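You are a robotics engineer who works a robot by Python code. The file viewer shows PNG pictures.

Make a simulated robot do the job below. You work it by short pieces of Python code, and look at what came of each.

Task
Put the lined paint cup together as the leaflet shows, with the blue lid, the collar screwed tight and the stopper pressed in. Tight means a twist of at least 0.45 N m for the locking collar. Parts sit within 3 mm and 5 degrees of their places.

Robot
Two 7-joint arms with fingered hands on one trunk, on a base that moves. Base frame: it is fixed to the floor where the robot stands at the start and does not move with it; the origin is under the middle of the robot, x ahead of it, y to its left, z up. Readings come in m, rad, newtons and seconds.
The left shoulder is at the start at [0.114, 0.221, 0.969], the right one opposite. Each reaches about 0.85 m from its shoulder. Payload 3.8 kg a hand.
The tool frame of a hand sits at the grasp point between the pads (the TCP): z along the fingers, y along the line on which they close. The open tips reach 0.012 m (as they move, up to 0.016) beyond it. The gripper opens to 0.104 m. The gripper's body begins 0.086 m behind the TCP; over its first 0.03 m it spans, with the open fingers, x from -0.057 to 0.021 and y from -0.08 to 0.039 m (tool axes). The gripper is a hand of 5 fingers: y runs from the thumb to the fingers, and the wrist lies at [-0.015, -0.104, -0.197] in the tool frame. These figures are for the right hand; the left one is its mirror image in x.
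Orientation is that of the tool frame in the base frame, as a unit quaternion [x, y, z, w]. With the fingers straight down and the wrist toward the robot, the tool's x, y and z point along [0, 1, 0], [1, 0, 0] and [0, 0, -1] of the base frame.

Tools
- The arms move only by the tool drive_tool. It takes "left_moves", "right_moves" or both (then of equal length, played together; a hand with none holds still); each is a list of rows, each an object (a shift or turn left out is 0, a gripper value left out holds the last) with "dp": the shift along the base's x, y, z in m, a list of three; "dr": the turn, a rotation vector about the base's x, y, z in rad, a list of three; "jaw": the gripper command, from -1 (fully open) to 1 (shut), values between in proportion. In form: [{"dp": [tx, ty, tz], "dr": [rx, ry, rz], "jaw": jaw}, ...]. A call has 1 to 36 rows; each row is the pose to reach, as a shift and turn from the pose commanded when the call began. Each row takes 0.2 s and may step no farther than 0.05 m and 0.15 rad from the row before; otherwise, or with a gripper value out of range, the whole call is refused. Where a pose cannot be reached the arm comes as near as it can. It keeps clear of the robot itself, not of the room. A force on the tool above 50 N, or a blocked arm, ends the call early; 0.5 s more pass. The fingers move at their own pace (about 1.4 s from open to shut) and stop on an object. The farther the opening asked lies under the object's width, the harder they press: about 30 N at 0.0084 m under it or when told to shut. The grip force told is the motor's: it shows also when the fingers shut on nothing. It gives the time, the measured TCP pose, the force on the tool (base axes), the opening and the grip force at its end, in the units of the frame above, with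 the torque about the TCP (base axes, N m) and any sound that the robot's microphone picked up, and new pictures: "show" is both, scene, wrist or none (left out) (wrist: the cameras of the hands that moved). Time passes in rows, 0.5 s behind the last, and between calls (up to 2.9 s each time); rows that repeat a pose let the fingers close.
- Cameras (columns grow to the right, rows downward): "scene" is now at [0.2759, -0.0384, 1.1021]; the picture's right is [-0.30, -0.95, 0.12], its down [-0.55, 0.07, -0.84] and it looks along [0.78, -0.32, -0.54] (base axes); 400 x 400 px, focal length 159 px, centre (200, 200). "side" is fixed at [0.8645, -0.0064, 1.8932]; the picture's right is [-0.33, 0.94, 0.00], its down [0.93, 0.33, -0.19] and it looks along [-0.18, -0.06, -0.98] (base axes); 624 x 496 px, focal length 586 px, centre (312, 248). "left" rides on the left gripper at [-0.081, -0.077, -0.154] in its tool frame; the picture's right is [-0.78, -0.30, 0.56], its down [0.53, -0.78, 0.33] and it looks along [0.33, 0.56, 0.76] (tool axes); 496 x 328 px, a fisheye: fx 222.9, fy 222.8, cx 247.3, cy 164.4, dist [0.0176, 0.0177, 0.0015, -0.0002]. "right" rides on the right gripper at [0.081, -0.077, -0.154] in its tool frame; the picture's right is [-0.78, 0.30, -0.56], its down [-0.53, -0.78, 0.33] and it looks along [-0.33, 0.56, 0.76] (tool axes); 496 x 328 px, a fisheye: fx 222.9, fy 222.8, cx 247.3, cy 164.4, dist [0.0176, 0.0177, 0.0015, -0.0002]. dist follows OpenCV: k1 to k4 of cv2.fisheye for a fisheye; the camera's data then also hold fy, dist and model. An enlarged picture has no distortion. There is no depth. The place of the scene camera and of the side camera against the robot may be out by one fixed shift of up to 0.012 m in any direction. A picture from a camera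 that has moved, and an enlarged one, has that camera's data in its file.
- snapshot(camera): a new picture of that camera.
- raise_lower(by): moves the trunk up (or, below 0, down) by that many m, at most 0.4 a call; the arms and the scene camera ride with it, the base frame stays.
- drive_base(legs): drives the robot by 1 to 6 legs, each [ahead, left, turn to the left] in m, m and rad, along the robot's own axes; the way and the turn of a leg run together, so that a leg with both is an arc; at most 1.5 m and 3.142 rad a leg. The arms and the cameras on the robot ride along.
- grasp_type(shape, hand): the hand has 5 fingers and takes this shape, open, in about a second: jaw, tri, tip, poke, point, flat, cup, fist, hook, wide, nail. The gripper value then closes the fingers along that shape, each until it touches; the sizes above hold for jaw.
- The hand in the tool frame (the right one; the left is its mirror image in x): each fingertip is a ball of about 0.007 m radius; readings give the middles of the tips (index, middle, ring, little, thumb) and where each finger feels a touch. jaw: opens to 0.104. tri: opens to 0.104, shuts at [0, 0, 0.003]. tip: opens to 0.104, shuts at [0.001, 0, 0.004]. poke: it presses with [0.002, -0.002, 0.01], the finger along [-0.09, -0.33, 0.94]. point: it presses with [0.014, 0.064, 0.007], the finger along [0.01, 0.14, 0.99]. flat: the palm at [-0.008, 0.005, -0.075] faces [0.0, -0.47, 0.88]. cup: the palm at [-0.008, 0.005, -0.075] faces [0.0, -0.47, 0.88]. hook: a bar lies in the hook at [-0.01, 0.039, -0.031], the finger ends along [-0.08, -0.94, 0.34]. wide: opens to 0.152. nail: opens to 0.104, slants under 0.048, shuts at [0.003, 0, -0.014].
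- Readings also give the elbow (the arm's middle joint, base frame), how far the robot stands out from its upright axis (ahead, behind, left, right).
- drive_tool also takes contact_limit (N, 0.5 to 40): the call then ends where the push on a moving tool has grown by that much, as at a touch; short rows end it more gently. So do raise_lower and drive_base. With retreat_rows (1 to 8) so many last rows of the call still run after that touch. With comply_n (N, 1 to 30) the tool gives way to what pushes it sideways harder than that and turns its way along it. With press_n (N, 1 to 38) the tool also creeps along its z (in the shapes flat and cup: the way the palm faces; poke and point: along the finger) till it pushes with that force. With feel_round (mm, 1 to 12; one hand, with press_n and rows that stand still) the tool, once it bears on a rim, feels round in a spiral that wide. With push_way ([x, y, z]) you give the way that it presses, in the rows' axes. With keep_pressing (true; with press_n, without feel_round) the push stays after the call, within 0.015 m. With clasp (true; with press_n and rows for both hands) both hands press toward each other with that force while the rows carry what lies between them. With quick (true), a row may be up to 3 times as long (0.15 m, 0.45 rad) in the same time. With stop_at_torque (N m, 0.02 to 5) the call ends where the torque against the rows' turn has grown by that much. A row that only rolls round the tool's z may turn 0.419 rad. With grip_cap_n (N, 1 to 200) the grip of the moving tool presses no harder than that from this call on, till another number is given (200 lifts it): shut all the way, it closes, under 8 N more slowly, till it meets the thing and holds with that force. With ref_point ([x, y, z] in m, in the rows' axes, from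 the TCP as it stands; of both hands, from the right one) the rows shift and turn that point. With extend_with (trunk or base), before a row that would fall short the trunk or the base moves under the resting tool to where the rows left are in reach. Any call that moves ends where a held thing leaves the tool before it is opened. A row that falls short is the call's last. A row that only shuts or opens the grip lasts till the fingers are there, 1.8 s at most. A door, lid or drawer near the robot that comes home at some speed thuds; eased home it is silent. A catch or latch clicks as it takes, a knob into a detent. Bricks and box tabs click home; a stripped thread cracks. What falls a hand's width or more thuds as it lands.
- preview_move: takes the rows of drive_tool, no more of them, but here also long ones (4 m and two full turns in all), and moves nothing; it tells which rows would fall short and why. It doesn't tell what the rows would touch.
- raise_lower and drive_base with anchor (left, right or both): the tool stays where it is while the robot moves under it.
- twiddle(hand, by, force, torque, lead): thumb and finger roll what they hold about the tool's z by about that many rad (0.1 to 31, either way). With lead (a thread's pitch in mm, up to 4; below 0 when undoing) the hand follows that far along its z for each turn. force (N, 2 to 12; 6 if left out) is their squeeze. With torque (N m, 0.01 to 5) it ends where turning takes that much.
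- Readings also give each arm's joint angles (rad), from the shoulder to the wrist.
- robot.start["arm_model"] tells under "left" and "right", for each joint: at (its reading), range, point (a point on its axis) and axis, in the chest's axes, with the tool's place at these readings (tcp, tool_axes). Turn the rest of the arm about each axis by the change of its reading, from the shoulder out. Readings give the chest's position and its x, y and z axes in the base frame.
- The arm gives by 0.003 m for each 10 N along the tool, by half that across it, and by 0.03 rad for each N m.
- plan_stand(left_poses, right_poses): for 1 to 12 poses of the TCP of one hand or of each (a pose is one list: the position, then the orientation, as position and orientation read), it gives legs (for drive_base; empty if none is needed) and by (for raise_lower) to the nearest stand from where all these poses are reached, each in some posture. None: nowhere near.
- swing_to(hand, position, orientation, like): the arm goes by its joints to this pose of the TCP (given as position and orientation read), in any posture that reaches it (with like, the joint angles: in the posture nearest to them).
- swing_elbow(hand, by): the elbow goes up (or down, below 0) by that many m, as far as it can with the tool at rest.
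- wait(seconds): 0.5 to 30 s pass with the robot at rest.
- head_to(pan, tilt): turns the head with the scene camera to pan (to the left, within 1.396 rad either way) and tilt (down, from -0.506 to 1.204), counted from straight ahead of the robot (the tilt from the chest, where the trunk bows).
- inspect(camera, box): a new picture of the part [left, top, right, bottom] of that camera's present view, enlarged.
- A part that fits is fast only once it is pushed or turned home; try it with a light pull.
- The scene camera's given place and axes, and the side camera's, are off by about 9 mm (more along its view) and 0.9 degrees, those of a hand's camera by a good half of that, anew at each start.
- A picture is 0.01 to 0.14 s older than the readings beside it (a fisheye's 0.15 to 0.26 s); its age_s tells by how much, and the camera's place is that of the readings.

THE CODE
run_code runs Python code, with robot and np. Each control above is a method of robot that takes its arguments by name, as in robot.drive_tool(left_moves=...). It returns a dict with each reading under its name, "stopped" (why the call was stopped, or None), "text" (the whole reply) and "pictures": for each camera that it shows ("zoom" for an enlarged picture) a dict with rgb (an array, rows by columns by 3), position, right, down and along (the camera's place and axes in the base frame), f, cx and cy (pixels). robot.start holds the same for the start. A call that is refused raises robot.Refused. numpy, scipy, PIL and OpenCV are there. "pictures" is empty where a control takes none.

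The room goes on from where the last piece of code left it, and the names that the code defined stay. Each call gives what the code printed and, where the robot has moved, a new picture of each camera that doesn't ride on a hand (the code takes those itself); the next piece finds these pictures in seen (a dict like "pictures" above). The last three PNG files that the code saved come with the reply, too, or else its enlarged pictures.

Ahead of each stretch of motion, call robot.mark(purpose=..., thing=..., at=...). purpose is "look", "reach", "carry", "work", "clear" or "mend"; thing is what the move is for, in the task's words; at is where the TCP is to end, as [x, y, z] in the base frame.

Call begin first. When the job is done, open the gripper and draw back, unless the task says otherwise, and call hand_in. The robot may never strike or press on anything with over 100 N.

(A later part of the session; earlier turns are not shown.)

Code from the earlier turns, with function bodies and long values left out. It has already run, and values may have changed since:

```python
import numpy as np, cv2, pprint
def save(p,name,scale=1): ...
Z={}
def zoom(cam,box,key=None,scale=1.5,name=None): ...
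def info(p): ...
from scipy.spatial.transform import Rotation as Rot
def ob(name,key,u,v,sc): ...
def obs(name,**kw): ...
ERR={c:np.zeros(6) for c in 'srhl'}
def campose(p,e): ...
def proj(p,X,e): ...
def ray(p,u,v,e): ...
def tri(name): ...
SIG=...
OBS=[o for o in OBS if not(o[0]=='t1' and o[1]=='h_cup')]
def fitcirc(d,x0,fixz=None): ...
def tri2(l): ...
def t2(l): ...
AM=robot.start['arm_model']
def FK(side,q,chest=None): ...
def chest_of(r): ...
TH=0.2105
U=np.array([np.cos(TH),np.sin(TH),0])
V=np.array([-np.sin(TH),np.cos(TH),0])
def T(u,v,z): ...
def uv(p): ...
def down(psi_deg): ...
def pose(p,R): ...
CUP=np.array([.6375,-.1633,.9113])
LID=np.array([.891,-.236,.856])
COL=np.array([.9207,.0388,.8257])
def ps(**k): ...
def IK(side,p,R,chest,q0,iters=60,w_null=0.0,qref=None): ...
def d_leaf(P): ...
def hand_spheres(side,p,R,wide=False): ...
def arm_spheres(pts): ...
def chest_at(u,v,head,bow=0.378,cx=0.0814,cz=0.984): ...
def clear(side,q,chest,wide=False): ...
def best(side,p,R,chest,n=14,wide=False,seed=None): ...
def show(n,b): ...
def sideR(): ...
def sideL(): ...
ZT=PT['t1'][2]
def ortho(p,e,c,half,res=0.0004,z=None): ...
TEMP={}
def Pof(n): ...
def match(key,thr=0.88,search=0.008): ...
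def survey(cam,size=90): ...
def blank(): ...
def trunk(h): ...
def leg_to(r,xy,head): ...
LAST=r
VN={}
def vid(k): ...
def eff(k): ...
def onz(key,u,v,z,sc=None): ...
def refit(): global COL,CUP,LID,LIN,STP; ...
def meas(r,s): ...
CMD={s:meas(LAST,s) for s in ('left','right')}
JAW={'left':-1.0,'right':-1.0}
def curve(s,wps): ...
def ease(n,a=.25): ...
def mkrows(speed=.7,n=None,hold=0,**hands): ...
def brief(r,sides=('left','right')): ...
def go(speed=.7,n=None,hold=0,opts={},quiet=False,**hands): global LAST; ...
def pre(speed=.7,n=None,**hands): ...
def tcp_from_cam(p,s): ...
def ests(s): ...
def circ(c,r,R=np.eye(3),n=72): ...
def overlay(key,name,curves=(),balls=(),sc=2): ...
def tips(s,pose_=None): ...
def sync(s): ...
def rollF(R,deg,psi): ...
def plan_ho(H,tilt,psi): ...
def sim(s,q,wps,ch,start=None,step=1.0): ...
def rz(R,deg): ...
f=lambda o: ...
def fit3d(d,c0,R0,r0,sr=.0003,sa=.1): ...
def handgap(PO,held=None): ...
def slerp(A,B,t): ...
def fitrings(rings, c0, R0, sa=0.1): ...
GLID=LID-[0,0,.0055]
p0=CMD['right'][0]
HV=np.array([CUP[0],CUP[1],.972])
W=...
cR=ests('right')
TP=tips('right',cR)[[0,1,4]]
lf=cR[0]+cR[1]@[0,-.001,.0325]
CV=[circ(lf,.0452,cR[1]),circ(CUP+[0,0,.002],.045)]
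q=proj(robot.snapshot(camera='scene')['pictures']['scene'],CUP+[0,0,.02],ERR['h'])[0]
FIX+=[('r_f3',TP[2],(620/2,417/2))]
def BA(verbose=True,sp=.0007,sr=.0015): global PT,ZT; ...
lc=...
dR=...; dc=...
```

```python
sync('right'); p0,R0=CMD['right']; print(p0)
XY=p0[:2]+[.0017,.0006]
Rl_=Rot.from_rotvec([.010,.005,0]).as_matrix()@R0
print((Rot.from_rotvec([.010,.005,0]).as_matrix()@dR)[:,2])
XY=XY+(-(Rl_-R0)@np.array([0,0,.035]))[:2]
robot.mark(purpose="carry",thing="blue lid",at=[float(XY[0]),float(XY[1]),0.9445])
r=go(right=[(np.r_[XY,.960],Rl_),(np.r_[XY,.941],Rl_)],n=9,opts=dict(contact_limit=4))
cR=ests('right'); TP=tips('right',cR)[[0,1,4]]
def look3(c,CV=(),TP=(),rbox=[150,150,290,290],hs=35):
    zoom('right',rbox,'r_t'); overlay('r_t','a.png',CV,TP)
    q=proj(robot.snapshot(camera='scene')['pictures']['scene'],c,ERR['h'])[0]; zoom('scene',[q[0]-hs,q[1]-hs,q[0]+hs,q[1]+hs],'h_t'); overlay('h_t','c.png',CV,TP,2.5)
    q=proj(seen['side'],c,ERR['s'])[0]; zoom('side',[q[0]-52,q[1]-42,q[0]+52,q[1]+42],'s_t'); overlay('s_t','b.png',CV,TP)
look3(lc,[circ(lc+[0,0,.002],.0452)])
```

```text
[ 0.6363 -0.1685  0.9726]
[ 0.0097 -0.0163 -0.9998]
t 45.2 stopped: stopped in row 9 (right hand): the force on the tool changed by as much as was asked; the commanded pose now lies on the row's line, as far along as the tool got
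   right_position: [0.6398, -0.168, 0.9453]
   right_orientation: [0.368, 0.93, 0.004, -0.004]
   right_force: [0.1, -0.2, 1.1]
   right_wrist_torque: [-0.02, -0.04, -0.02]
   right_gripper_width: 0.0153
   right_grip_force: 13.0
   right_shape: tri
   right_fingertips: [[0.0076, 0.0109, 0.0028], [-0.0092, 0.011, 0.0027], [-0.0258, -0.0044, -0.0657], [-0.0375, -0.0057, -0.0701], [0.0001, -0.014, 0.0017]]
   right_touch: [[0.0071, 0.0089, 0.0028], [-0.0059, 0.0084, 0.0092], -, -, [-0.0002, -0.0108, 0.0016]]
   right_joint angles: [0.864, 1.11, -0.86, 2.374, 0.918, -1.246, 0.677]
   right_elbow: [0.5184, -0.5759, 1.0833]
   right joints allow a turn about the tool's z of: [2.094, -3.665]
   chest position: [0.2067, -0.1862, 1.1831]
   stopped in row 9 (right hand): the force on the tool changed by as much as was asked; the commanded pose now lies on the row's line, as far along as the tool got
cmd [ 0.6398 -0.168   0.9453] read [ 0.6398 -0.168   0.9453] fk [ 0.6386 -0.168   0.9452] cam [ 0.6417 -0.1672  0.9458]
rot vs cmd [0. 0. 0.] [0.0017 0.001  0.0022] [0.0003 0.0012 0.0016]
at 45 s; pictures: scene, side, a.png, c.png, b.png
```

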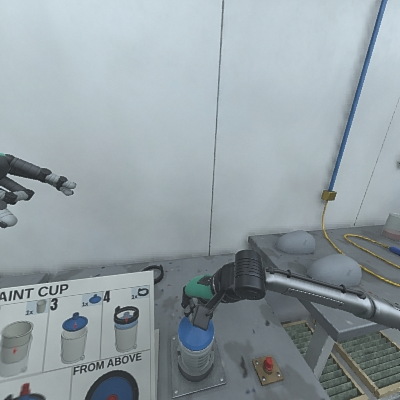

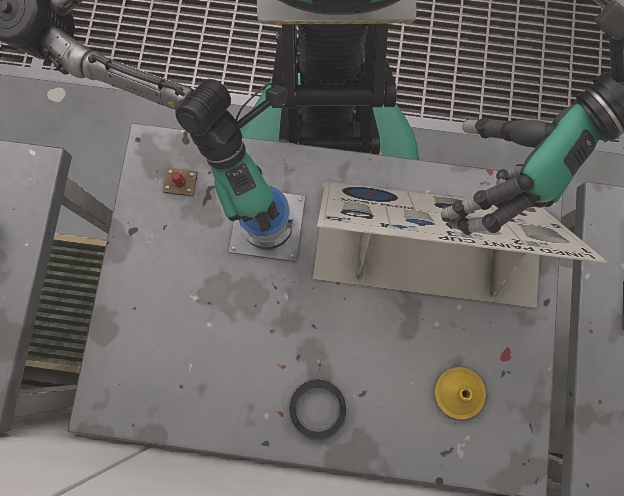

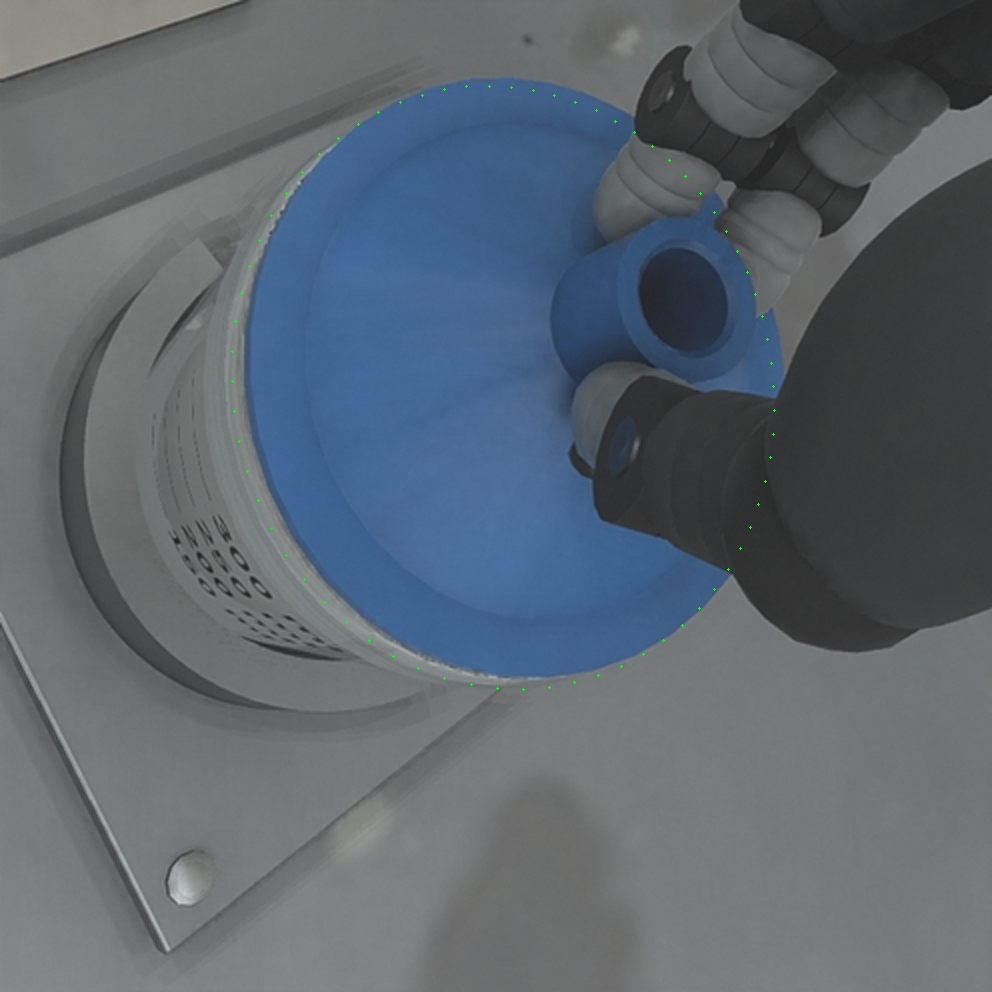

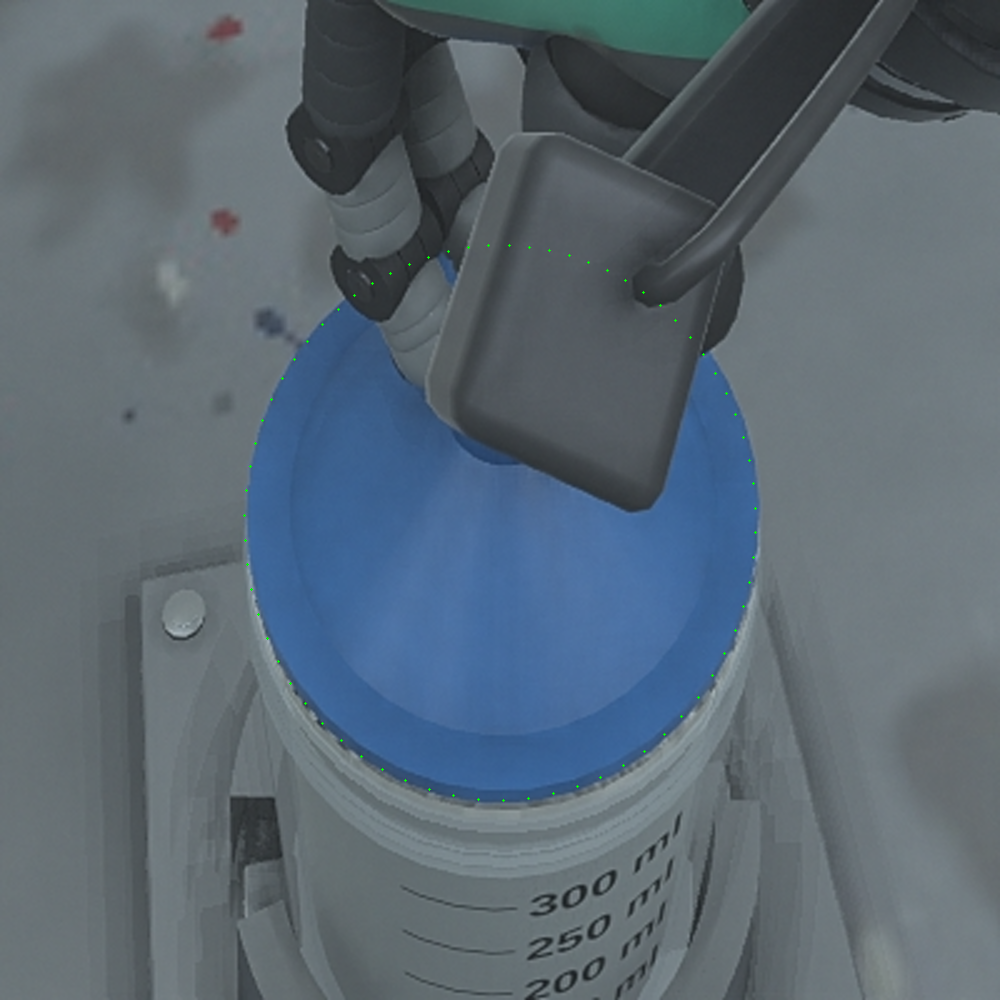

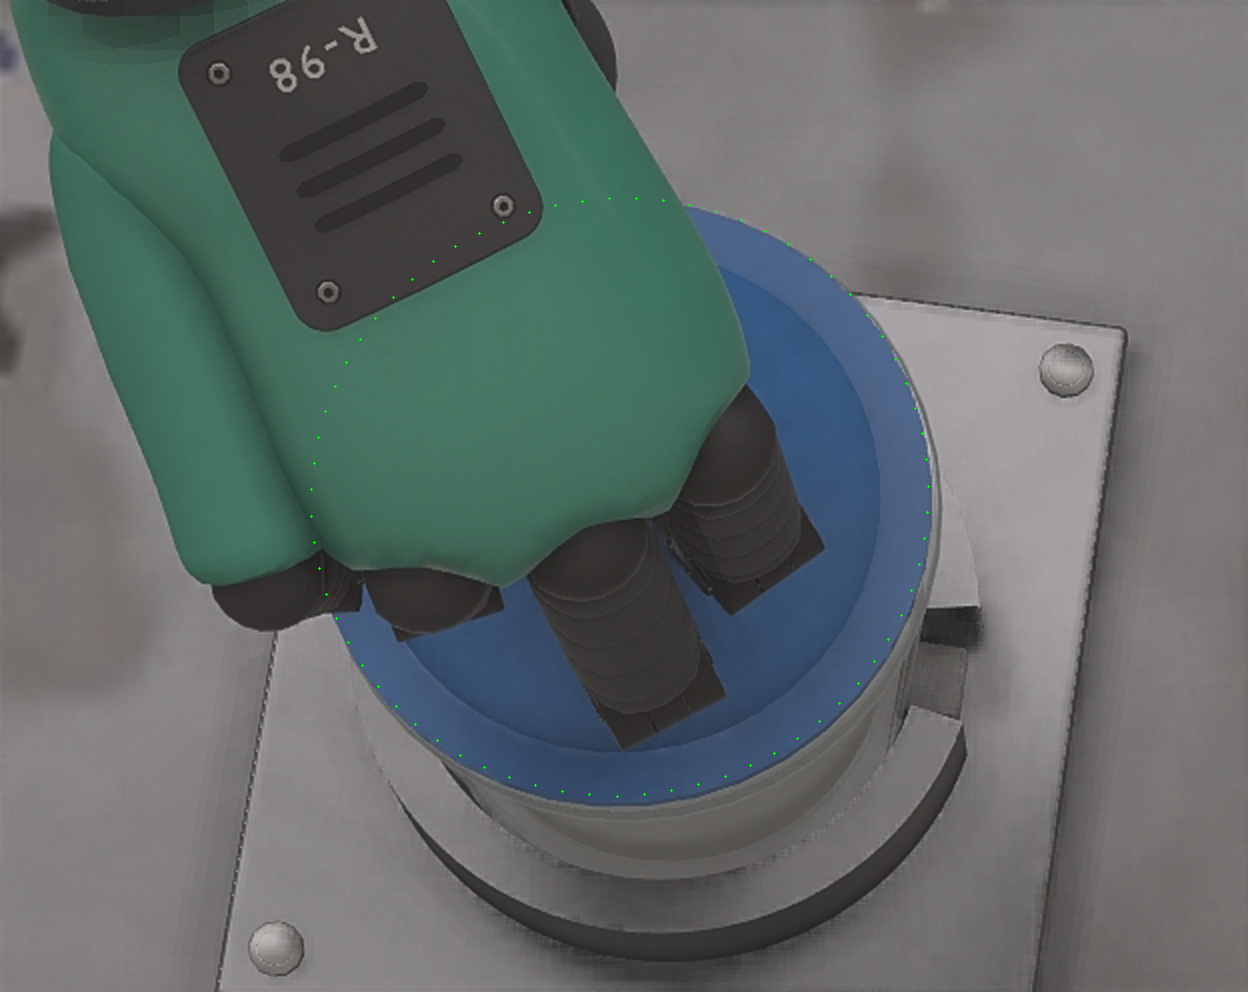

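```python
p0,R0=CMD['right']
robot.mark(purpose="work",thing="blue lid",at=[float(a) for a in p0])
r=go(right=[(p0,R0)],n=1,hold=5,opts=dict(press_n=14))
look3(lc,[circ(lc+[0,0,.002],.0452)])
```

```text
t 46.6 stopped: None
   right_position: [0.6385, -0.1687, 0.9418]
   right_orientation: [0.367, 0.93, 0.009, -0.002]
   right_force: [0.2, 0.1, 14.3]
   right_mean force: [0.14, 0.3, 10.41]
   right_wrist_torque: [0.08, -0.08, 0.04]
   right_gripper_width: 0.0139
   right_grip_force: 14.5
   right_shape: tri
   right_fingertips: [[0.008, 0.0106, 0.0021], [-0.0092, 0.011, 0.0027], [-0.0258, -0.0044, -0.0657], [-0.0375, -0.0062, -0.0714], [-0.001, -0.0145, 0.0016]]
   right_touch: [[0.0058, 0.0076, 0.0025], [-0.0056, 0.0079, 0.0093], -, -, [-0.0009, -0.0117, 0.0024]]
   right_joint angles: [0.85, 1.114, -0.864, 2.374, 0.897, -1.229, 0.679]
   right_elbow: [0.5162, -0.577, 1.0826]
   right joints allow a turn about the tool's z of: [2.094, -3.665]
   chest position: [0.2055, -0.186, 1.1838]
at 47 s; pictures: scene, side, a.png, c.png, b.png
```

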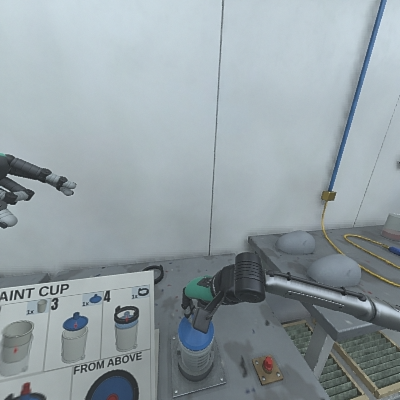

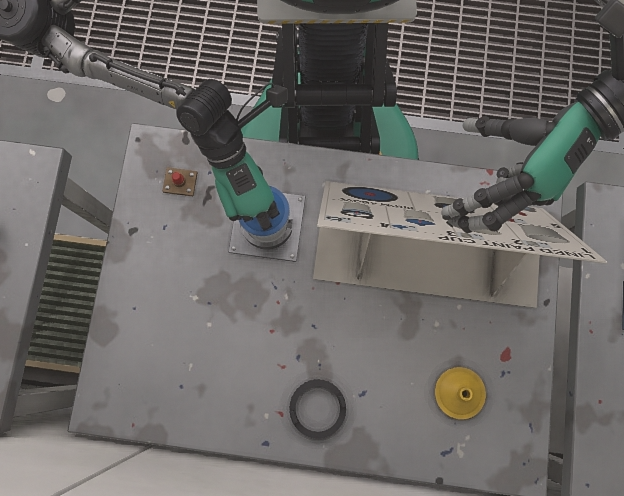

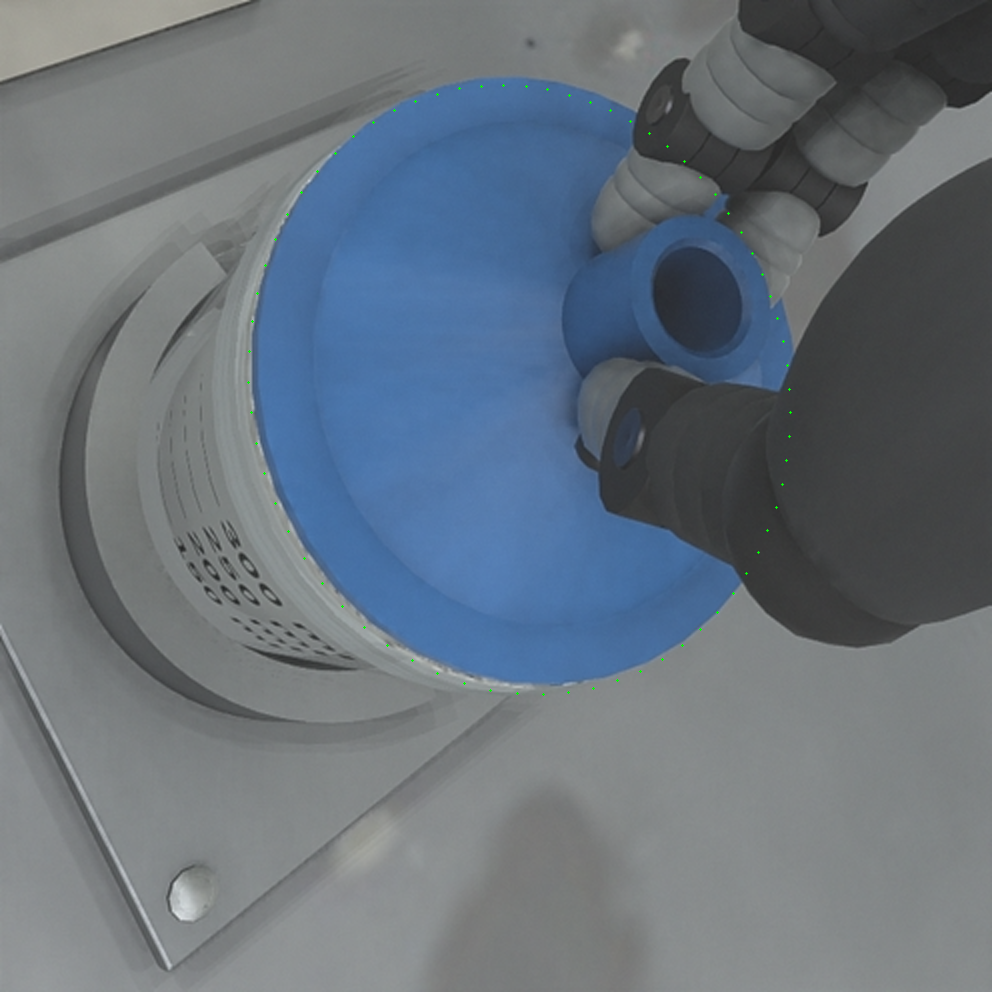

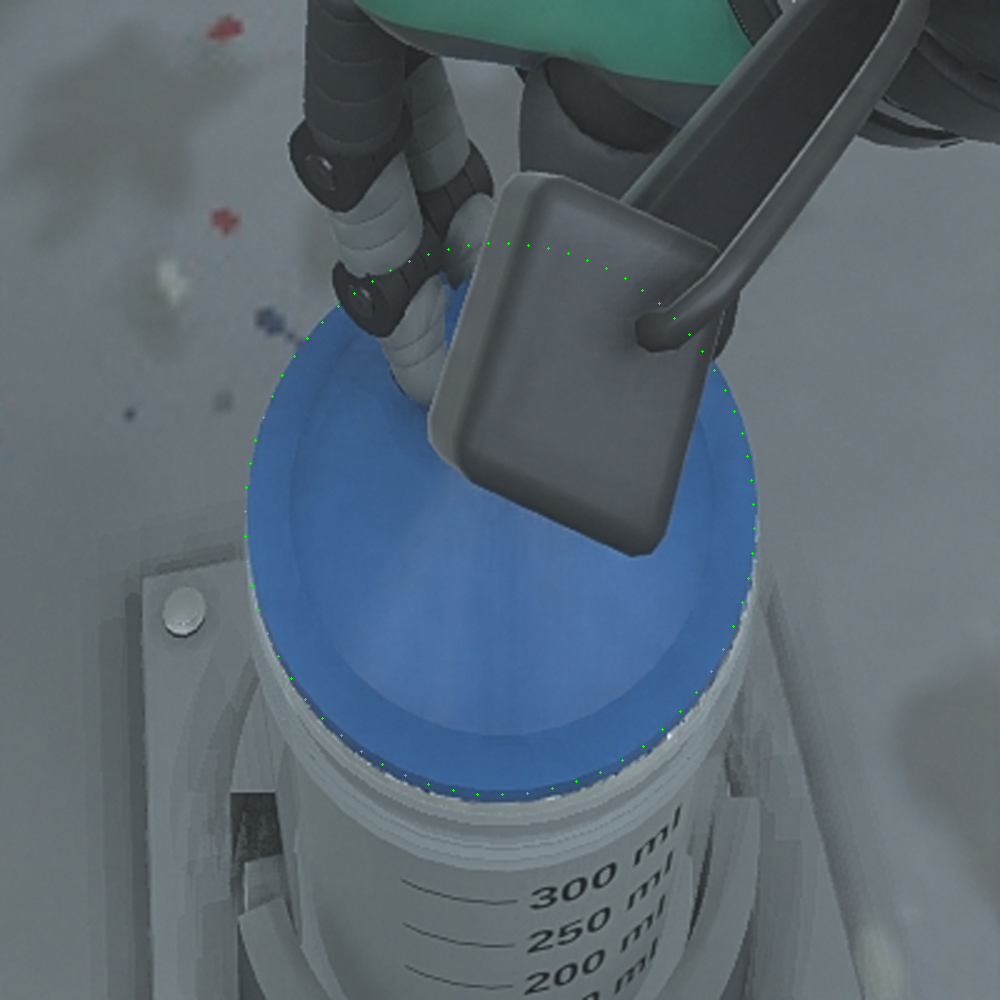

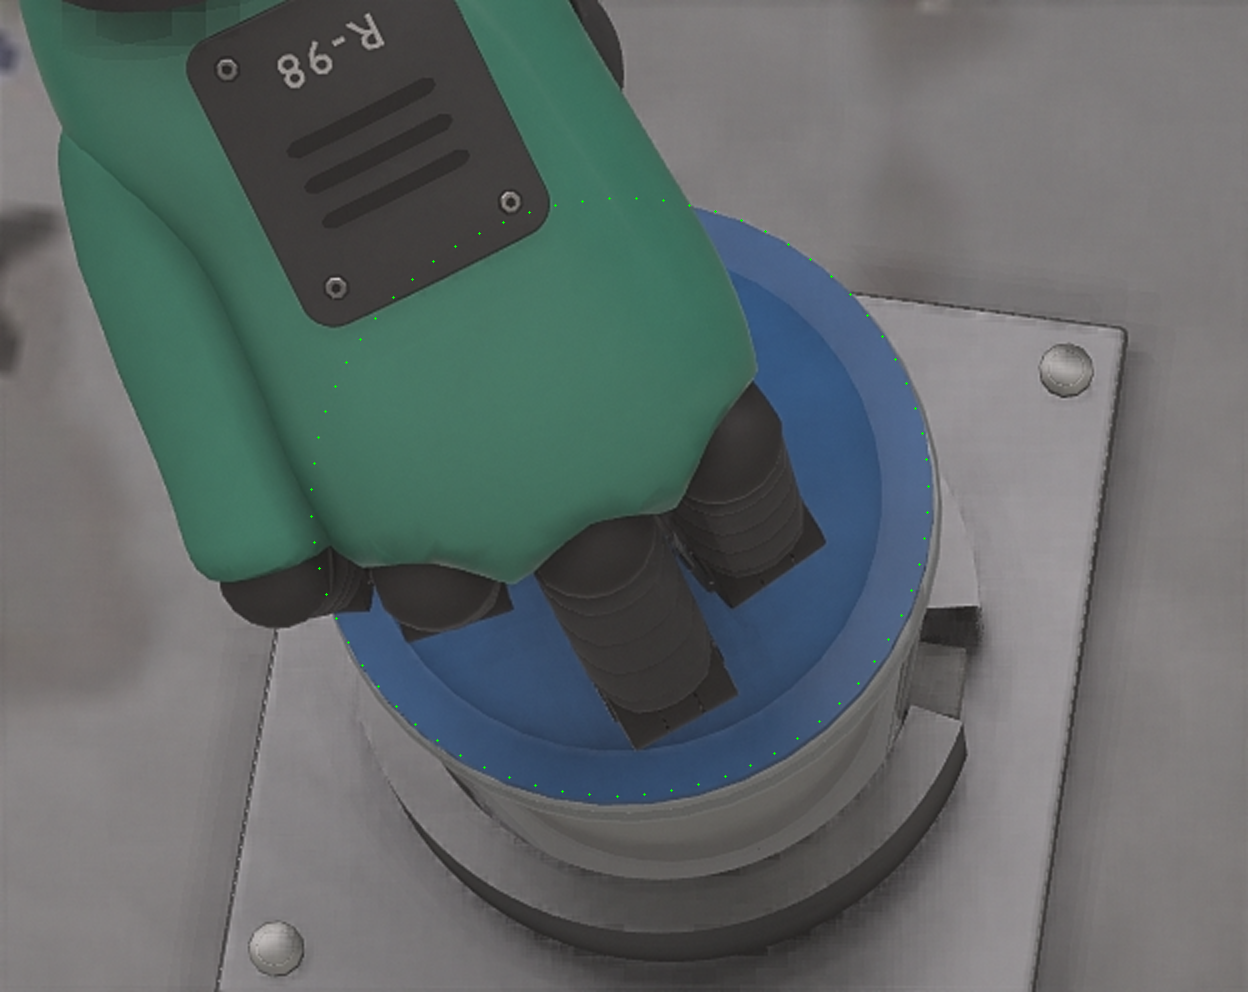

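```python
CC=np.array([.6388,-.1683,.9122])  # lid flange top centre
def d_cup(P):
    r=np.hypot(*(P[:,:2]-CC[:2]).T); 
    return np.minimum(np.hypot(np.maximum(r-.046,0),np.maximum(P[:,2]-.915,0)),np.hypot(np.maximum(r-.011,0),np.maximum(P[:,2]-.952,0)))
def clear(side,q,chest,wide=False):
    t,Rt,pts,_=FK(side,q,chest); H,rh=hand_spheres(side,t,Rt,wide); A,ra=arm_spheres(pts); ra[0]=.075
    P=np.r_[H,A]; r=np.r_[rh,ra]; hc=chest[0]+chest[1]@np.array([.015,0,.21])
    nt=np.sqrt(np.maximum(0,.53-P@U)**2+np.maximum(0,P@V+.657)**2+np.maximum(0,P[:,2]-.905)**2)-r
    return dict(leaf=(d_leaf(P)-r).min(),wall=(1.015-P@U-r).min(),head=(np.linalg.norm(P-hc,axis=1)-r-.14)[:-4].min(),cup=(d_cup(A)-ra).min(),next=nt.min(),elb=uv(pts[3]))
def sim(s,q,wps,ch,start=None,step=1.0,ch2=None):
    old=CMD[s]
    if start is not None: CMD[s]=start
    fp,fr,fj,L=curve(s,wps); CMD[s]=old
    x=np.linspace(0,1,int(L/step)+3)[1:]; rng=np.array(AM[s]['range']); trav=0;mm=9;em=0;cl=[]
    for xi,p,R in zip(x,fp(x),fr(x).as_matrix()):
        c_=ch if ch2 is None else ch2(xi)
        q2,e=IK(s,p,R,c_,q,iters=25); trav+=np.linalg.norm(q2-q); q=q2; mm=min(mm,np.minimum(q-rng[:,0],rng[:,1]-q).min()); em=max(em,e); cl.append(clear(s,q,c_))
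    o=dict(trav=trav,marg=mm,err=em,**{k:min(c[k] for c in cl) for k in ('leaf','wall','head','cup','next')})
    return q,' '.join('%s %.3f'%kv for kv in o.items())+' elb %s q %s'%(np.round(cl[-1]['elb'],2),np.round(q,2))
bx,by_,bh=LAST['robot x, y, heading']; bu=uv(np.array([bx,by_,0]))
def CH(h): return chest_at(bu[0],bu[1],bh-TH,**trunk(h))
print(CH(.18)[0],chest_of(LAST)[0],uv(COL))
qR=np.array(LAST['right_joint angles']); p0,R0=CMD['right']
for dh,psi in ((.08,30),(.10,30),(.12,30),(.10,15),(.10,45)):
    print('---',dh,psi); A=T(.83,-.27,.98); R_=down(psi); GC=COL*[1,1,0]+[0,0,ZT+.0145]+R_[:,0]*.005
    q,o=sim('right',qR,[(p0+[0,0,.05],R0),(A,R_)],CH(.18)); print('A',o)
    q,o=sim('right',q,[(A-[0,0,dh],R_)],None,start=(A,R_),ch2=lambda x:CH(.18-dh*x),step=.4); print('low',o)
    q,o=sim('right',q,[(GC+[0,0,.05],R_),(GC,R_)],CH(.18-dh),start=(A-[0,0,dh],R_)); print('col',o)
```

```text
[ 0.2125 -0.1872  1.1826] [ 0.2055 -0.186   1.1838] [ 0.9128 -0.1568  0.8189]
--- 0.08 30
A trav 1.537 marg 0.104 err 0.000 leaf 0.057 wall 0.101 head 0.202 cup 0.169 next 0.119 elb [ 0.5  -0.54  1.09] q [ 1.26  0.55 -0.92  1.37  0.96 -1.26  0.25]
low trav 0.231 marg 0.680 err 0.000 leaf 0.068 wall 0.101 head 0.310 cup 0.111 next 0.060 elb [ 0.52 -0.55  0.99] q [ 1.32  0.62 -0.87  1.55  0.95 -1.33  0.32]
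col trav 1.131 marg 0.493 err 0.000 leaf 0.073 wall 0.020 head 0.229 cup 0.021 next 0.113 elb [ 0.55 -0.4   1.01] q [ 1.46  0.09 -0.99  0.72  0.85 -1.01  0.15]
--- 0.1 30
A trav 1.537 marg 0.104 err 0.000 leaf 0.057 wall 0.101 head 0.202 cup 0.169 next 0.119 elb [ 0.5  -0.54  1.09] q [ 1.26  0.55 -0.92  1.37  0.96 -1.26  0.25]
low trav 0.285 marg 0.662 err 0.000 leaf 0.068 wall 0.101 head 0.303 cup 0.097 next 0.044 elb [ 0.53 -0.55  0.97] q [ 1.34  0.63 -0.86  1.59  0.94 -1.34  0.33]
col trav 1.063 marg 0.537 err 0.000 leaf 0.080 wall 0.020 head 0.228 cup 0.019 next 0.098 elb [ 0.56 -0.41  0.98] q [ 1.49  0.14 -0.98  0.84  0.83 -1.08  0.19]
--- 0.12 30
A trav 1.537 marg 0.104 err 0.000 leaf 0.057 wall 0.101 head 0.202 cup 0.169 next 0.119 elb [ 0.5  -0.54  1.09] q [ 1.26  0.55 -0.92  1.37  0.96 -1.26  0.25]
low trav 0.337 marg 0.644 err 0.000 leaf 0.068 wall 0.101 head 0.295 cup 0.083 next 0.030 elb [ 0.53 -0.56  0.94] q [ 1.36  0.65 -0.84  1.63  0.94 -1.36  0.35]
col trav 1.029 marg 0.565 err 0.000 leaf 0.086 wall 0.020 head 0.225 cup 0.014 next 0.087 elb [ 0.57 -0.42  0.96] q [ 1.53  0.17 -0.96  0.93  0.83 -1.14  0.23]
--- 0.1 15
A trav 1.527 marg 0.104 err 0.000 leaf 0.053 wall 0.105 head 0.201 cup 0.159 next 0.116 elb [ 0.5  -0.53  1.09] q [ 1.26  0.53 -0.94  1.42  0.78 -1.34  0.57]
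low trav 0.277 marg 0.562 err 0.000 leaf 0.070 wall 0.105 head 0.291 cup 0.084 next 0.050 elb [ 0.53 -0.55  0.96] q [ 1.34  0.6  -0.88  1.63  0.77 -1.44  0.63]
col trav 1.080 marg 0.508 err 0.000 leaf 0.062 wall 0.024 head 0.224 cup 0.008 next 0.106 elb [ 0.56 -0.4   0.98] q [ 1.49  0.11 -1.01  0.86  0.65 -1.15  0.54]
--- 0.1 45
A trav 1.770 marg 0.104 err 0.000 leaf 0.055 wall 0.101 head 0.202 cup 0.177 next 0.121 elb [ 0.5  -0.53  1.09] q [ 1.28  0.54 -0.9   1.27  1.15 -1.23 -0.1 ]
low trav 0.300 marg 0.708 err 0.000 leaf 0.081 wall 0.101 head 0.309 cup 0.109 next 0.045 elb [ 0.53 -0.56  0.97] q [ 1.35  0.64 -0.84  1.51  1.13 -1.3   0.01]
col trav 1.100 marg 0.522 err 0.000 leaf 0.093 wall 0.022 head 0.223 cup 0.025 next 0.099 elb [ 0.56 -0.4   0.99] q [ 1.52  0.12 -0.95  0.72  1.05 -1.06 -0.21]
at 47 s; pictures: none, as the robot has not moved
```

```python
def swing(s,q,ch,by):
    t,R,pts,axs=FK(s,q,ch); z0=pts[3][2]
    for i in range(200):
        t_,R_,pts,axs=FK(s,q,ch)
        if (pts[3][2]-z0-by)*np.sign(by)>=0: break
        J=np.r_[np.cross(axs,t_-pts).T,axs.T]; n=np.linalg.svd(J)[2][-1]
        if (FK(s,q+n*.01,ch)[2][3][2]-pts[3][2])*by<0: n=-n
        q,_=IK(s,t,R,ch,q+n*.02)
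    return q
for dh,psi,sw in ((.09,35,.08),(.09,35,.13)):
    print('---',dh,psi,sw); A=T(.83,-.27,.98); R_=down(psi); GC=COL*[1,1,0]+[0,0,ZT+.0145]+R_[:,0]*.005
    q,o=sim('right',qR,[(p0+[0,0,.05],R0),(A,R_)],CH(.18)); print('A',o)
    q=swing('right',q,CH(.18),sw)
    q,o=sim('right',q,[(A-[0,0,dh],R_)],None,start=(A,R_),ch2=lambda x:CH(.18-dh*x),step=.4); print('low',o)
    q,o=sim('right',q,[(GC+[0,0,.05],R_),(GC,R_)],CH(.18-dh),start=(A-[0,0,dh],R_)); print('col',o)
    B=T(.80,-.31,.86); up=.15; RB=down(60)
    q,o=sim('right',q,[(GC+[0,0,.03],R_),(B,RB)],CH(.18-dh),start=(GC,R_)); print('B',o)
    q,o=sim('right',q,[(B+[0,0,up],RB)],None,start=(B,RB),ch2=lambda x:CH(.18-dh+up*x),step=.4); print('up',o)
    h2=.18-dh+up; C1=CC+[0,0,.06]
    for ps_ in (120,):
        q,o=sim('right',q,[(C1,down(ps_)),(CC,down(ps_))],CH(h2),start=(B+[0,0,up],RB)); print('cup',o)
        for k in range(2):
            q,o=sim('right',q,[(CC,down(50)),(CC,down(-10))],CH(h2),start=(CC,down(ps_))); print('turn',o)
            q,o=sim('right',q,[(CC,down(50)),(CC,down(ps_))],CH(h2),start=(CC,down(-10))); print('back',o)
```

```text
--- 0.09 35 0.08
A trav 1.590 marg 0.104 err 0.000 leaf 0.057 wall 0.100 head 0.202 cup 0.172 next 0.119 elb [ 0.5  -0.54  1.09] q [ 1.26  0.55 -0.91  1.34  1.02 -1.24  0.13]
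low trav 0.295 marg 0.968 err 0.000 leaf 0.071 wall 0.100 head 0.287 cup 0.136 next 0.104 elb [ 0.53 -0.58  1.07] q [ 1.76  0.77 -1.47  1.55  1.32 -1.02  0.36]
col trav 1.096 marg 0.585 err 0.000 leaf 0.086 wall 0.020 head 0.215 cup 0.052 next 0.134 elb [ 0.57 -0.42  1.04] q [ 1.67  0.18 -1.48  0.76  1.35 -0.87  0.14]
B trav 1.288 marg 0.598 err 0.000 leaf 0.088 wall 0.020 head 0.218 cup 0.068 next 0.069 elb [ 0.51 -0.62  1.04] q [ 1.61  0.9  -1.34  1.55  1.63 -1.01 -0.33]
up trav 0.514 marg 0.998 err 0.000 leaf 0.125 wall 0.136 head 0.311 cup 0.159 next 0.089 elb [ 0.48 -0.57  1.21] q [ 1.43  0.7  -1.4   1.18  1.74 -1.   -0.52]
cup trav 1.421 marg 0.725 err 0.000 leaf 0.021 wall 0.184 head 0.322 cup 0.129 next 0.205 elb [ 0.44 -0.62  1.17] q [ 1.19  0.88 -1.43  1.65  1.94 -1.22 -1.34]
turn trav 3.872 marg 0.277 err 0.000 leaf 0.036 wall 0.317 head 0.281 cup 0.129 next 0.179 elb [ 0.42 -0.62  1.13] q [ 1.02  0.86 -1.43  2.2   0.45 -1.59  1.64]
back trav 3.903 marg 0.277 err 0.000 leaf 0.031 wall 0.305 head 0.284 cup 0.129 next 0.187 elb [ 0.44 -0.62  1.18] q [ 1.25  0.88 -1.5   1.65  1.98 -1.19 -1.35]
turn trav 3.934 marg 0.277 err 0.000 leaf 0.036 wall 0.317 head 0.281 cup 0.129 next 0.188 elb [ 0.43 -0.62  1.14] q [ 1.09  0.86 -1.51  2.2   0.48 -1.57  1.68]
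back trav 3.969 marg 0.277 err 0.000 leaf 0.031 wall 0.305 head 0.283 cup 0.129 next 0.195 elb [ 0.44 -0.62  1.19] q [ 1.31  0.88 -1.58  1.65  2.02 -1.15 -1.37]
--- 0.09 35 0.13
A trav 1.590 marg 0.104 err 0.000 leaf 0.057 wall 0.100 head 0.202 cup 0.172 next 0.119 elb [ 0.5  -0.54  1.09] q [ 1.26  0.55 -0.91  1.34  1.02 -1.24  0.13]
low trav 0.333 marg 0.675 err 0.000 leaf 0.071 wall 0.100 head 0.261 cup 0.144 next 0.158 elb [ 0.53 -0.58  1.12] q [ 2.06  0.75 -1.88  1.55  1.52 -0.83  0.39]
col trav 1.122 marg 0.575 err 0.000 leaf 0.085 wall 0.020 head 0.199 cup 0.067 next 0.179 elb [ 0.57 -0.41  1.07] q [ 1.8   0.17 -1.81  0.76  1.65 -0.76  0.15]
B trav 1.285 marg 0.591 err 0.000 leaf 0.086 wall 0.020 head 0.202 cup 0.085 next 0.110 elb [ 0.51 -0.62  1.08] q [ 1.87  0.91 -1.7   1.55  1.82 -0.87 -0.35]
up trav 0.564 marg 0.842 err 0.000 leaf 0.125 wall 0.136 head 0.295 cup 0.165 next 0.129 elb [ 0.48 -0.57  1.24] q [ 1.61  0.7  -1.72  1.18  1.97 -0.88 -0.57]
cup trav 1.425 marg 0.738 err 0.000 leaf 0.021 wall 0.184 head 0.306 cup 0.129 next 0.237 elb [ 0.45 -0.62  1.2 ] q [ 1.41  0.88 -1.72  1.65  2.1  -1.1  -1.4 ]
turn trav 4.154 marg 0.277 err 0.000 leaf 0.036 wall 0.317 head 0.278 cup 0.129 next 0.219 elb [ 0.45 -0.61  1.18] q [ 1.33  0.85 -1.75  2.2   0.57 -1.5   1.8 ]
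back trav 4.212 marg 0.277 err 0.000 leaf 0.031 wall 0.305 head 0.281 cup 0.129 next 0.225 elb [ 0.45 -0.62  1.21] q [ 1.48  0.87 -1.81  1.65  2.15 -1.06 -1.43]
turn trav 4.280 marg 0.277 err 0.000 leaf 0.036 wall 0.317 head 0.277 cup 0.129 next 0.235 elb [ 0.45 -0.61  1.2 ] q [ 1.43  0.84 -1.85  2.2   0.6  -1.47  1.85]
back trav 4.354 marg 0.277 err 0.000 leaf 0.031 wall 0.305 head 0.280 cup 0.129 next 0.239 elb [ 0.45 -0.61  1.23] q [ 1.55  0.86 -1.91  1.65  2.21 -1.03 -1.45]
at 47 s; pictures: none, as the robot has not moved
```

```python
A=T(.83,-.27,.98); PSI=35; R_=down(PSI); GC=COL*[1,1,0]+[0,0,ZT+.0145]+R_[:,0]*.005
robot.mark(purpose="clear",thing="blue lid",at=[float(a) for a in p0+[0,0,.05]])
r=go(right=[(p0+[0,0,.002],R0,0.1)],n=1,quiet=True); print(r['right_gripper_width'],r['right_force'],r['right_position'])
sync('right'); p0,R0=CMD['right']
robot.mark(purpose="reach",thing="locking collar",at=[float(a) for a in GC])
r=go(speed=.8,right=[(p0+[0,0,.04],R0,0.0),(A,R_,-1.0)],quiet=True)
r=robot.grasp_type(shape="wide",hand="right"); JAW['right']=-1.0
r=robot.swing_elbow(hand="right",by=0.08); print(r['stopped'],r['right_elbow'])
r=robot.raise_lower(by=-0.09); LAST=r; brief(r)
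sync('right'); sync('left')
q=proj(robot.snapshot(camera='scene')['pictures']['scene'],CC,ERR['h'])[0]; print(q)
zoom('side',[212,172,316,256],'s_lid2'); overlay('s_lid2','b.png',[circ(CC,.0452),circ(CC+[0,0,.0385],.011,n=24)])
p=robot.snapshot(camera='right')['pictures']['right']; save(p,'a.png',2)
```

```text
right err mm [ 1.9 -0.9 -3.6] rot [-0.005  0.004 -0.002]
0.017 [1.0, 0.7, 4.7] [0.6404, -0.1696, 0.9402]
right err mm [-2.   1.1 -2.9] rot [-0.003  0.003  0.002]
None [0.6078, -0.4391, 1.1705]
t 54.6 stopped: None
   left_position: [0.5957, 0.0861, 1.1718]
   left_orientation: [0.629, 0.653, -0.236, 0.349]
   left_force: [0.4, 0.1, -0.8]
   left_wrist_torque: [0.0, 0.0, 0.02]
   left_gripper_width: 0.1025
   left_grip_force: 0.1
   left_shape: tri
   left_fingertips: [[-0.0091, 0.058, 0.0025], [0.009, 0.0589, 0.0041], [0.0244, -0.0075, -0.0558], [0.0358, -0.0075, -0.0629], [0.0, -0.0589, 0.0025]]
   left_joint angles: [1.258, 0.89, -0.239, 2.032, 1.688, -1.393, 0.962]
   left_elbow: [0.2898, 0.3154, 1.0068]
   right_position: [0.8661, -0.0904, 0.8904]
   right_orientation: [0.367, 0.93, -0.002, -0.003]
   right_force: [-0.1, 0.6, -0.3]
   right_wrist_torque: [-0.02, -0.04, 0.02]
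   right_gripper_width: 0.152
   right_grip_force: 0.0
   right_shape: wide
   right_fingertips: [[0.0065, 0.0831, -0.015], [-0.0114, 0.0828, -0.0128], [-0.0268, 0.0831, -0.0177], [-0.0445, 0.0765, -0.0357], [-0.0001, -0.0841, -0.0162]]
   right_joint angles: [1.332, 0.62, -0.878, 1.496, 1.023, -1.292, 0.197]
   right_elbow: [0.6215, -0.432, 0.9852]
   chest position: [0.237, -0.1752, 1.0886]
[199.4625 291.1257]
at 55 s; pictures: scene, side, b.png, a.png
```

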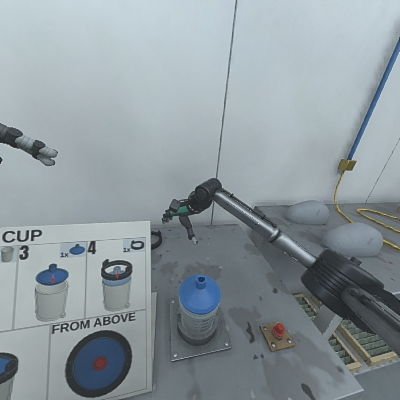

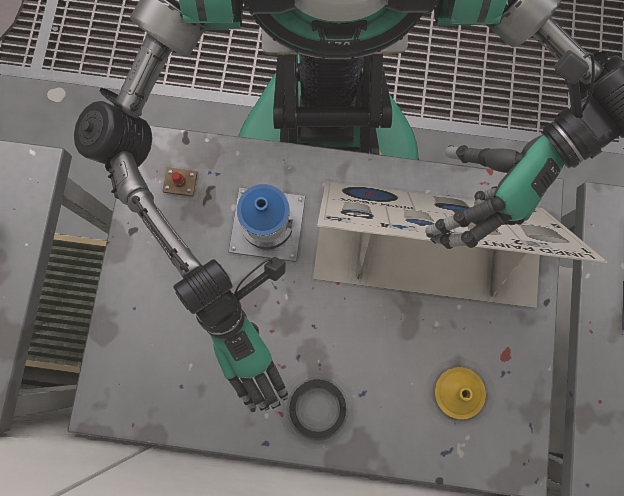

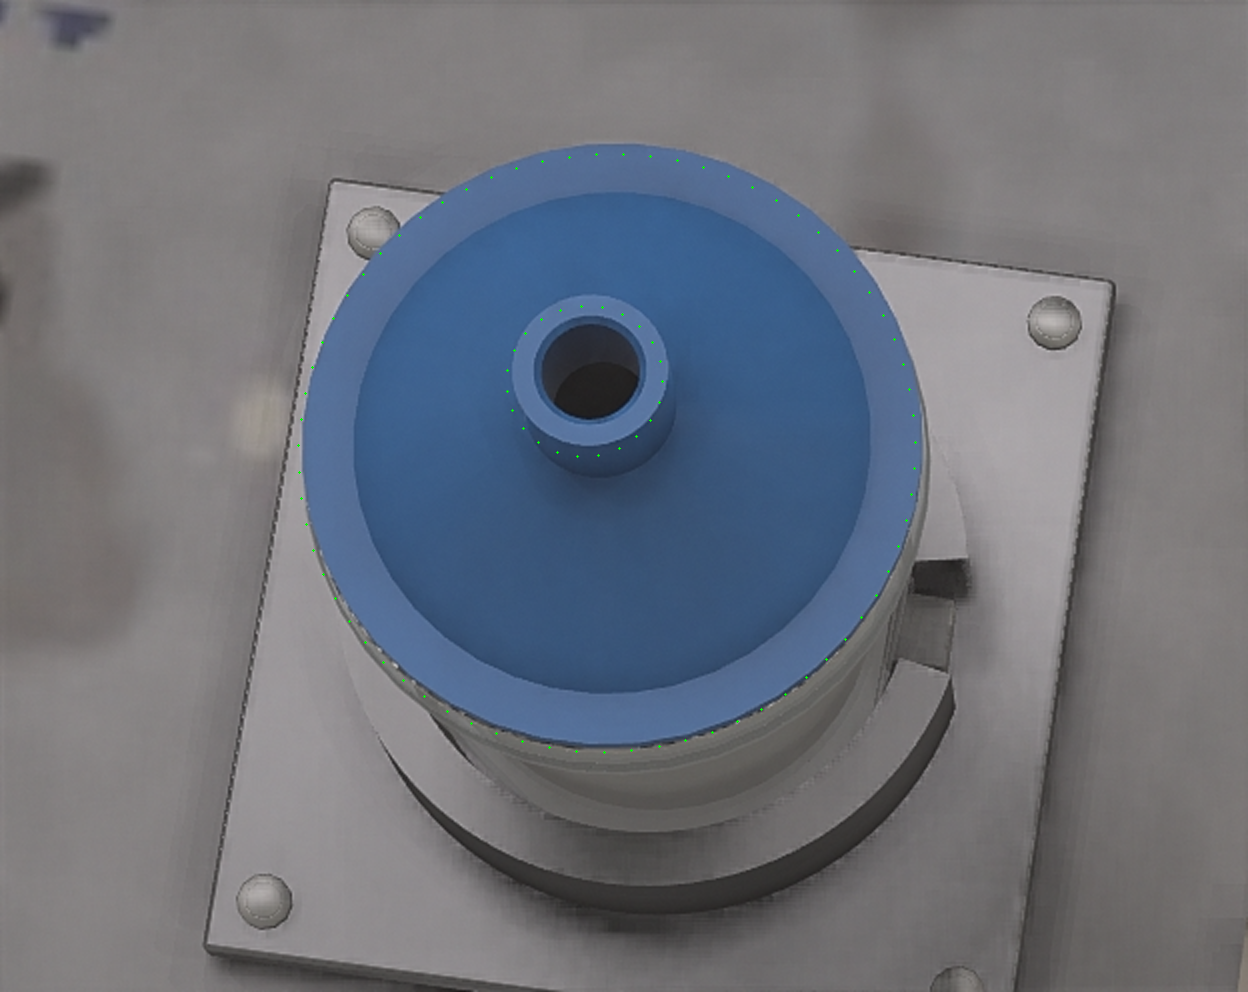

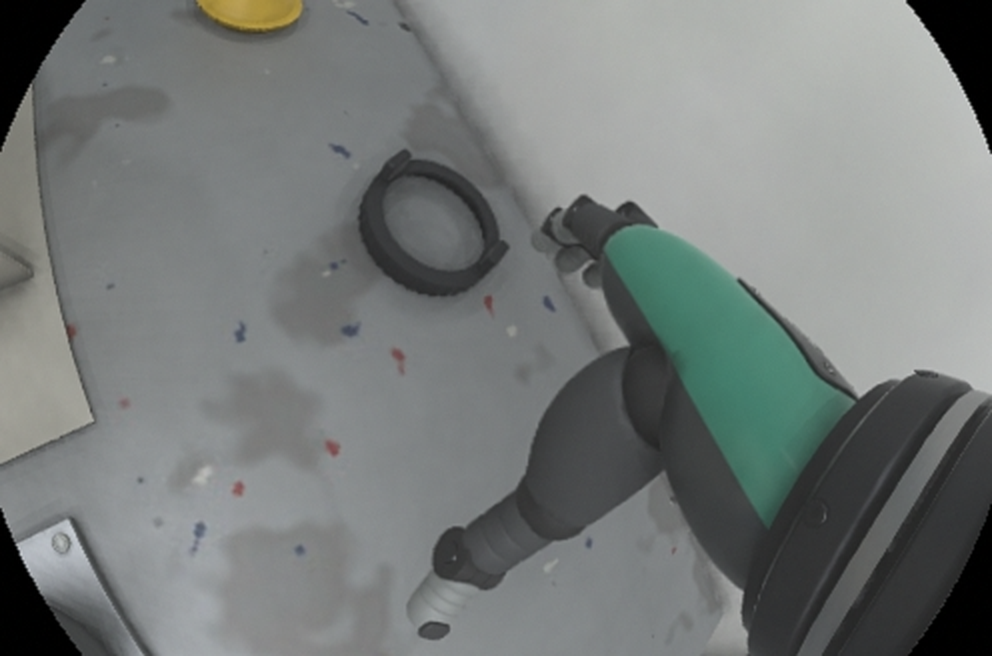

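```python
print(survey('right',100)); BA(); refit()
ch=chest_of(LAST); qR=np.array(LAST['right_joint angles']); t,Rt,pts,axs=FK('right',qR,ch)
def sph(c,r,key):
    cc,_=campose(Z[key],eff(key)); d=(c-cc)/np.linalg.norm(c-cc); x=np.cross(d,[.3,.5,.8]); x/=np.linalg.norm(x); return circ(c,r,np.array([x,np.cross(d,x),d]).T,36)
zoom('side',[40,70,300,330],'s_t'); overlay('s_t','a.png',[sph(pts[3],.075,'s_t')]+[sph(pts[3]+(pts[5]-pts[3])*s,.04,'s_t') for s in(.3,.5,.7)]+[sph(pts[5],.055,'s_t')])
zoom('scene',[160,160,400,400],'h_t'); overlay('h_t','b.png',[sph(pts[3],.075,'h_t')]+[sph(pts[3]+(pts[5]-pts[3])*s,.04,'h_t') for s in(.3,.5,.7)]+[sph(pts[5],.055,'h_t')],[],2.5)
zoom('right',[170,65,265,160],'r_t'); overlay('r_t','c.png',[circ(COL,.05),circ(COL,.039)])
def arm_spheres(pts):
    P=[pts[3]+(pts[5]-pts[3])*s for s in np.linspace(0,1,8)]+[pts[1]+(pts[3]-pts[1])*s for s in np.linspace(.4,1,4)]
    return np.array(P),np.array([.075,.05,.04,.04,.04,.04,.045,.06,.05,.05,.05,.06])
for psi in (35,45):
    R_=down(psi); GC=COL*[1,1,0]+[0,0,ZT+.0145]+R_[:,0]*.005
    print(sim('right',qR,[(GC+[0,0,.05],R_),(GC,R_)],ch)[1])
```

```text
16
s [ 0.0086 -0.0101  0.0001 -0.0037 -0.0009 -0.0084] [0.0024 0.0019 0.0013 0.0016 0.0022 0.0014]
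r [ 0.004   0.0063  0.0068  0.0008  0.0018 -0.0006] [0.0004 0.0004 0.0013 0.001  0.001  0.0012]
h [ 0.0017  0.0079 -0.0154  0.0061  0.0101  0.0089] [0.001  0.0011 0.001  0.0011 0.0016 0.0012]
l [ 0.0004 -0.0011 -0.0035  0.0022 -0.0024  0.0015] [0.0009 0.0008 0.0012 0.0013 0.0012 0.0014]
ZT 0.8021959565225013 plate [ 0.6379 -0.1687  0.8091] tips mm [[0.1, -0.5], [-0.4, -0.7], [-0.3, 0.7], [-0.1, -0.1]]
cup (array([ 0.6382, -0.1684,  0.9074,  0.0458]), np.float64(0.0003834287053192077))
col (array([0.925 , 0.0364, 0.8195, 0.0504]), np.float64(0.00015951648721401055))
[ 0.7819 -0.3499  0.8985] [ 0.8948 -0.2421  0.8518] [ 0.6173 -0.3569  0.8425] 0.8021959565225013
trav 1.172 marg 0.473 err 0.000 leaf 0.089 wall 0.021 head 0.222 cup 0.031 next 0.113 elb [ 0.55 -0.39  1.01] q [ 1.49  0.07 -0.98  0.64  0.95 -0.99 -0.02]
trav 1.384 marg 0.434 err 0.000 leaf 0.090 wall 0.022 head 0.213 cup 0.030 next 0.114 elb [ 0.55 -0.38  1.02] q [ 1.52  0.03 -0.93  0.5   1.09 -0.99 -0.33]
at 55 s; pictures: a.png, b.png, c.png
```

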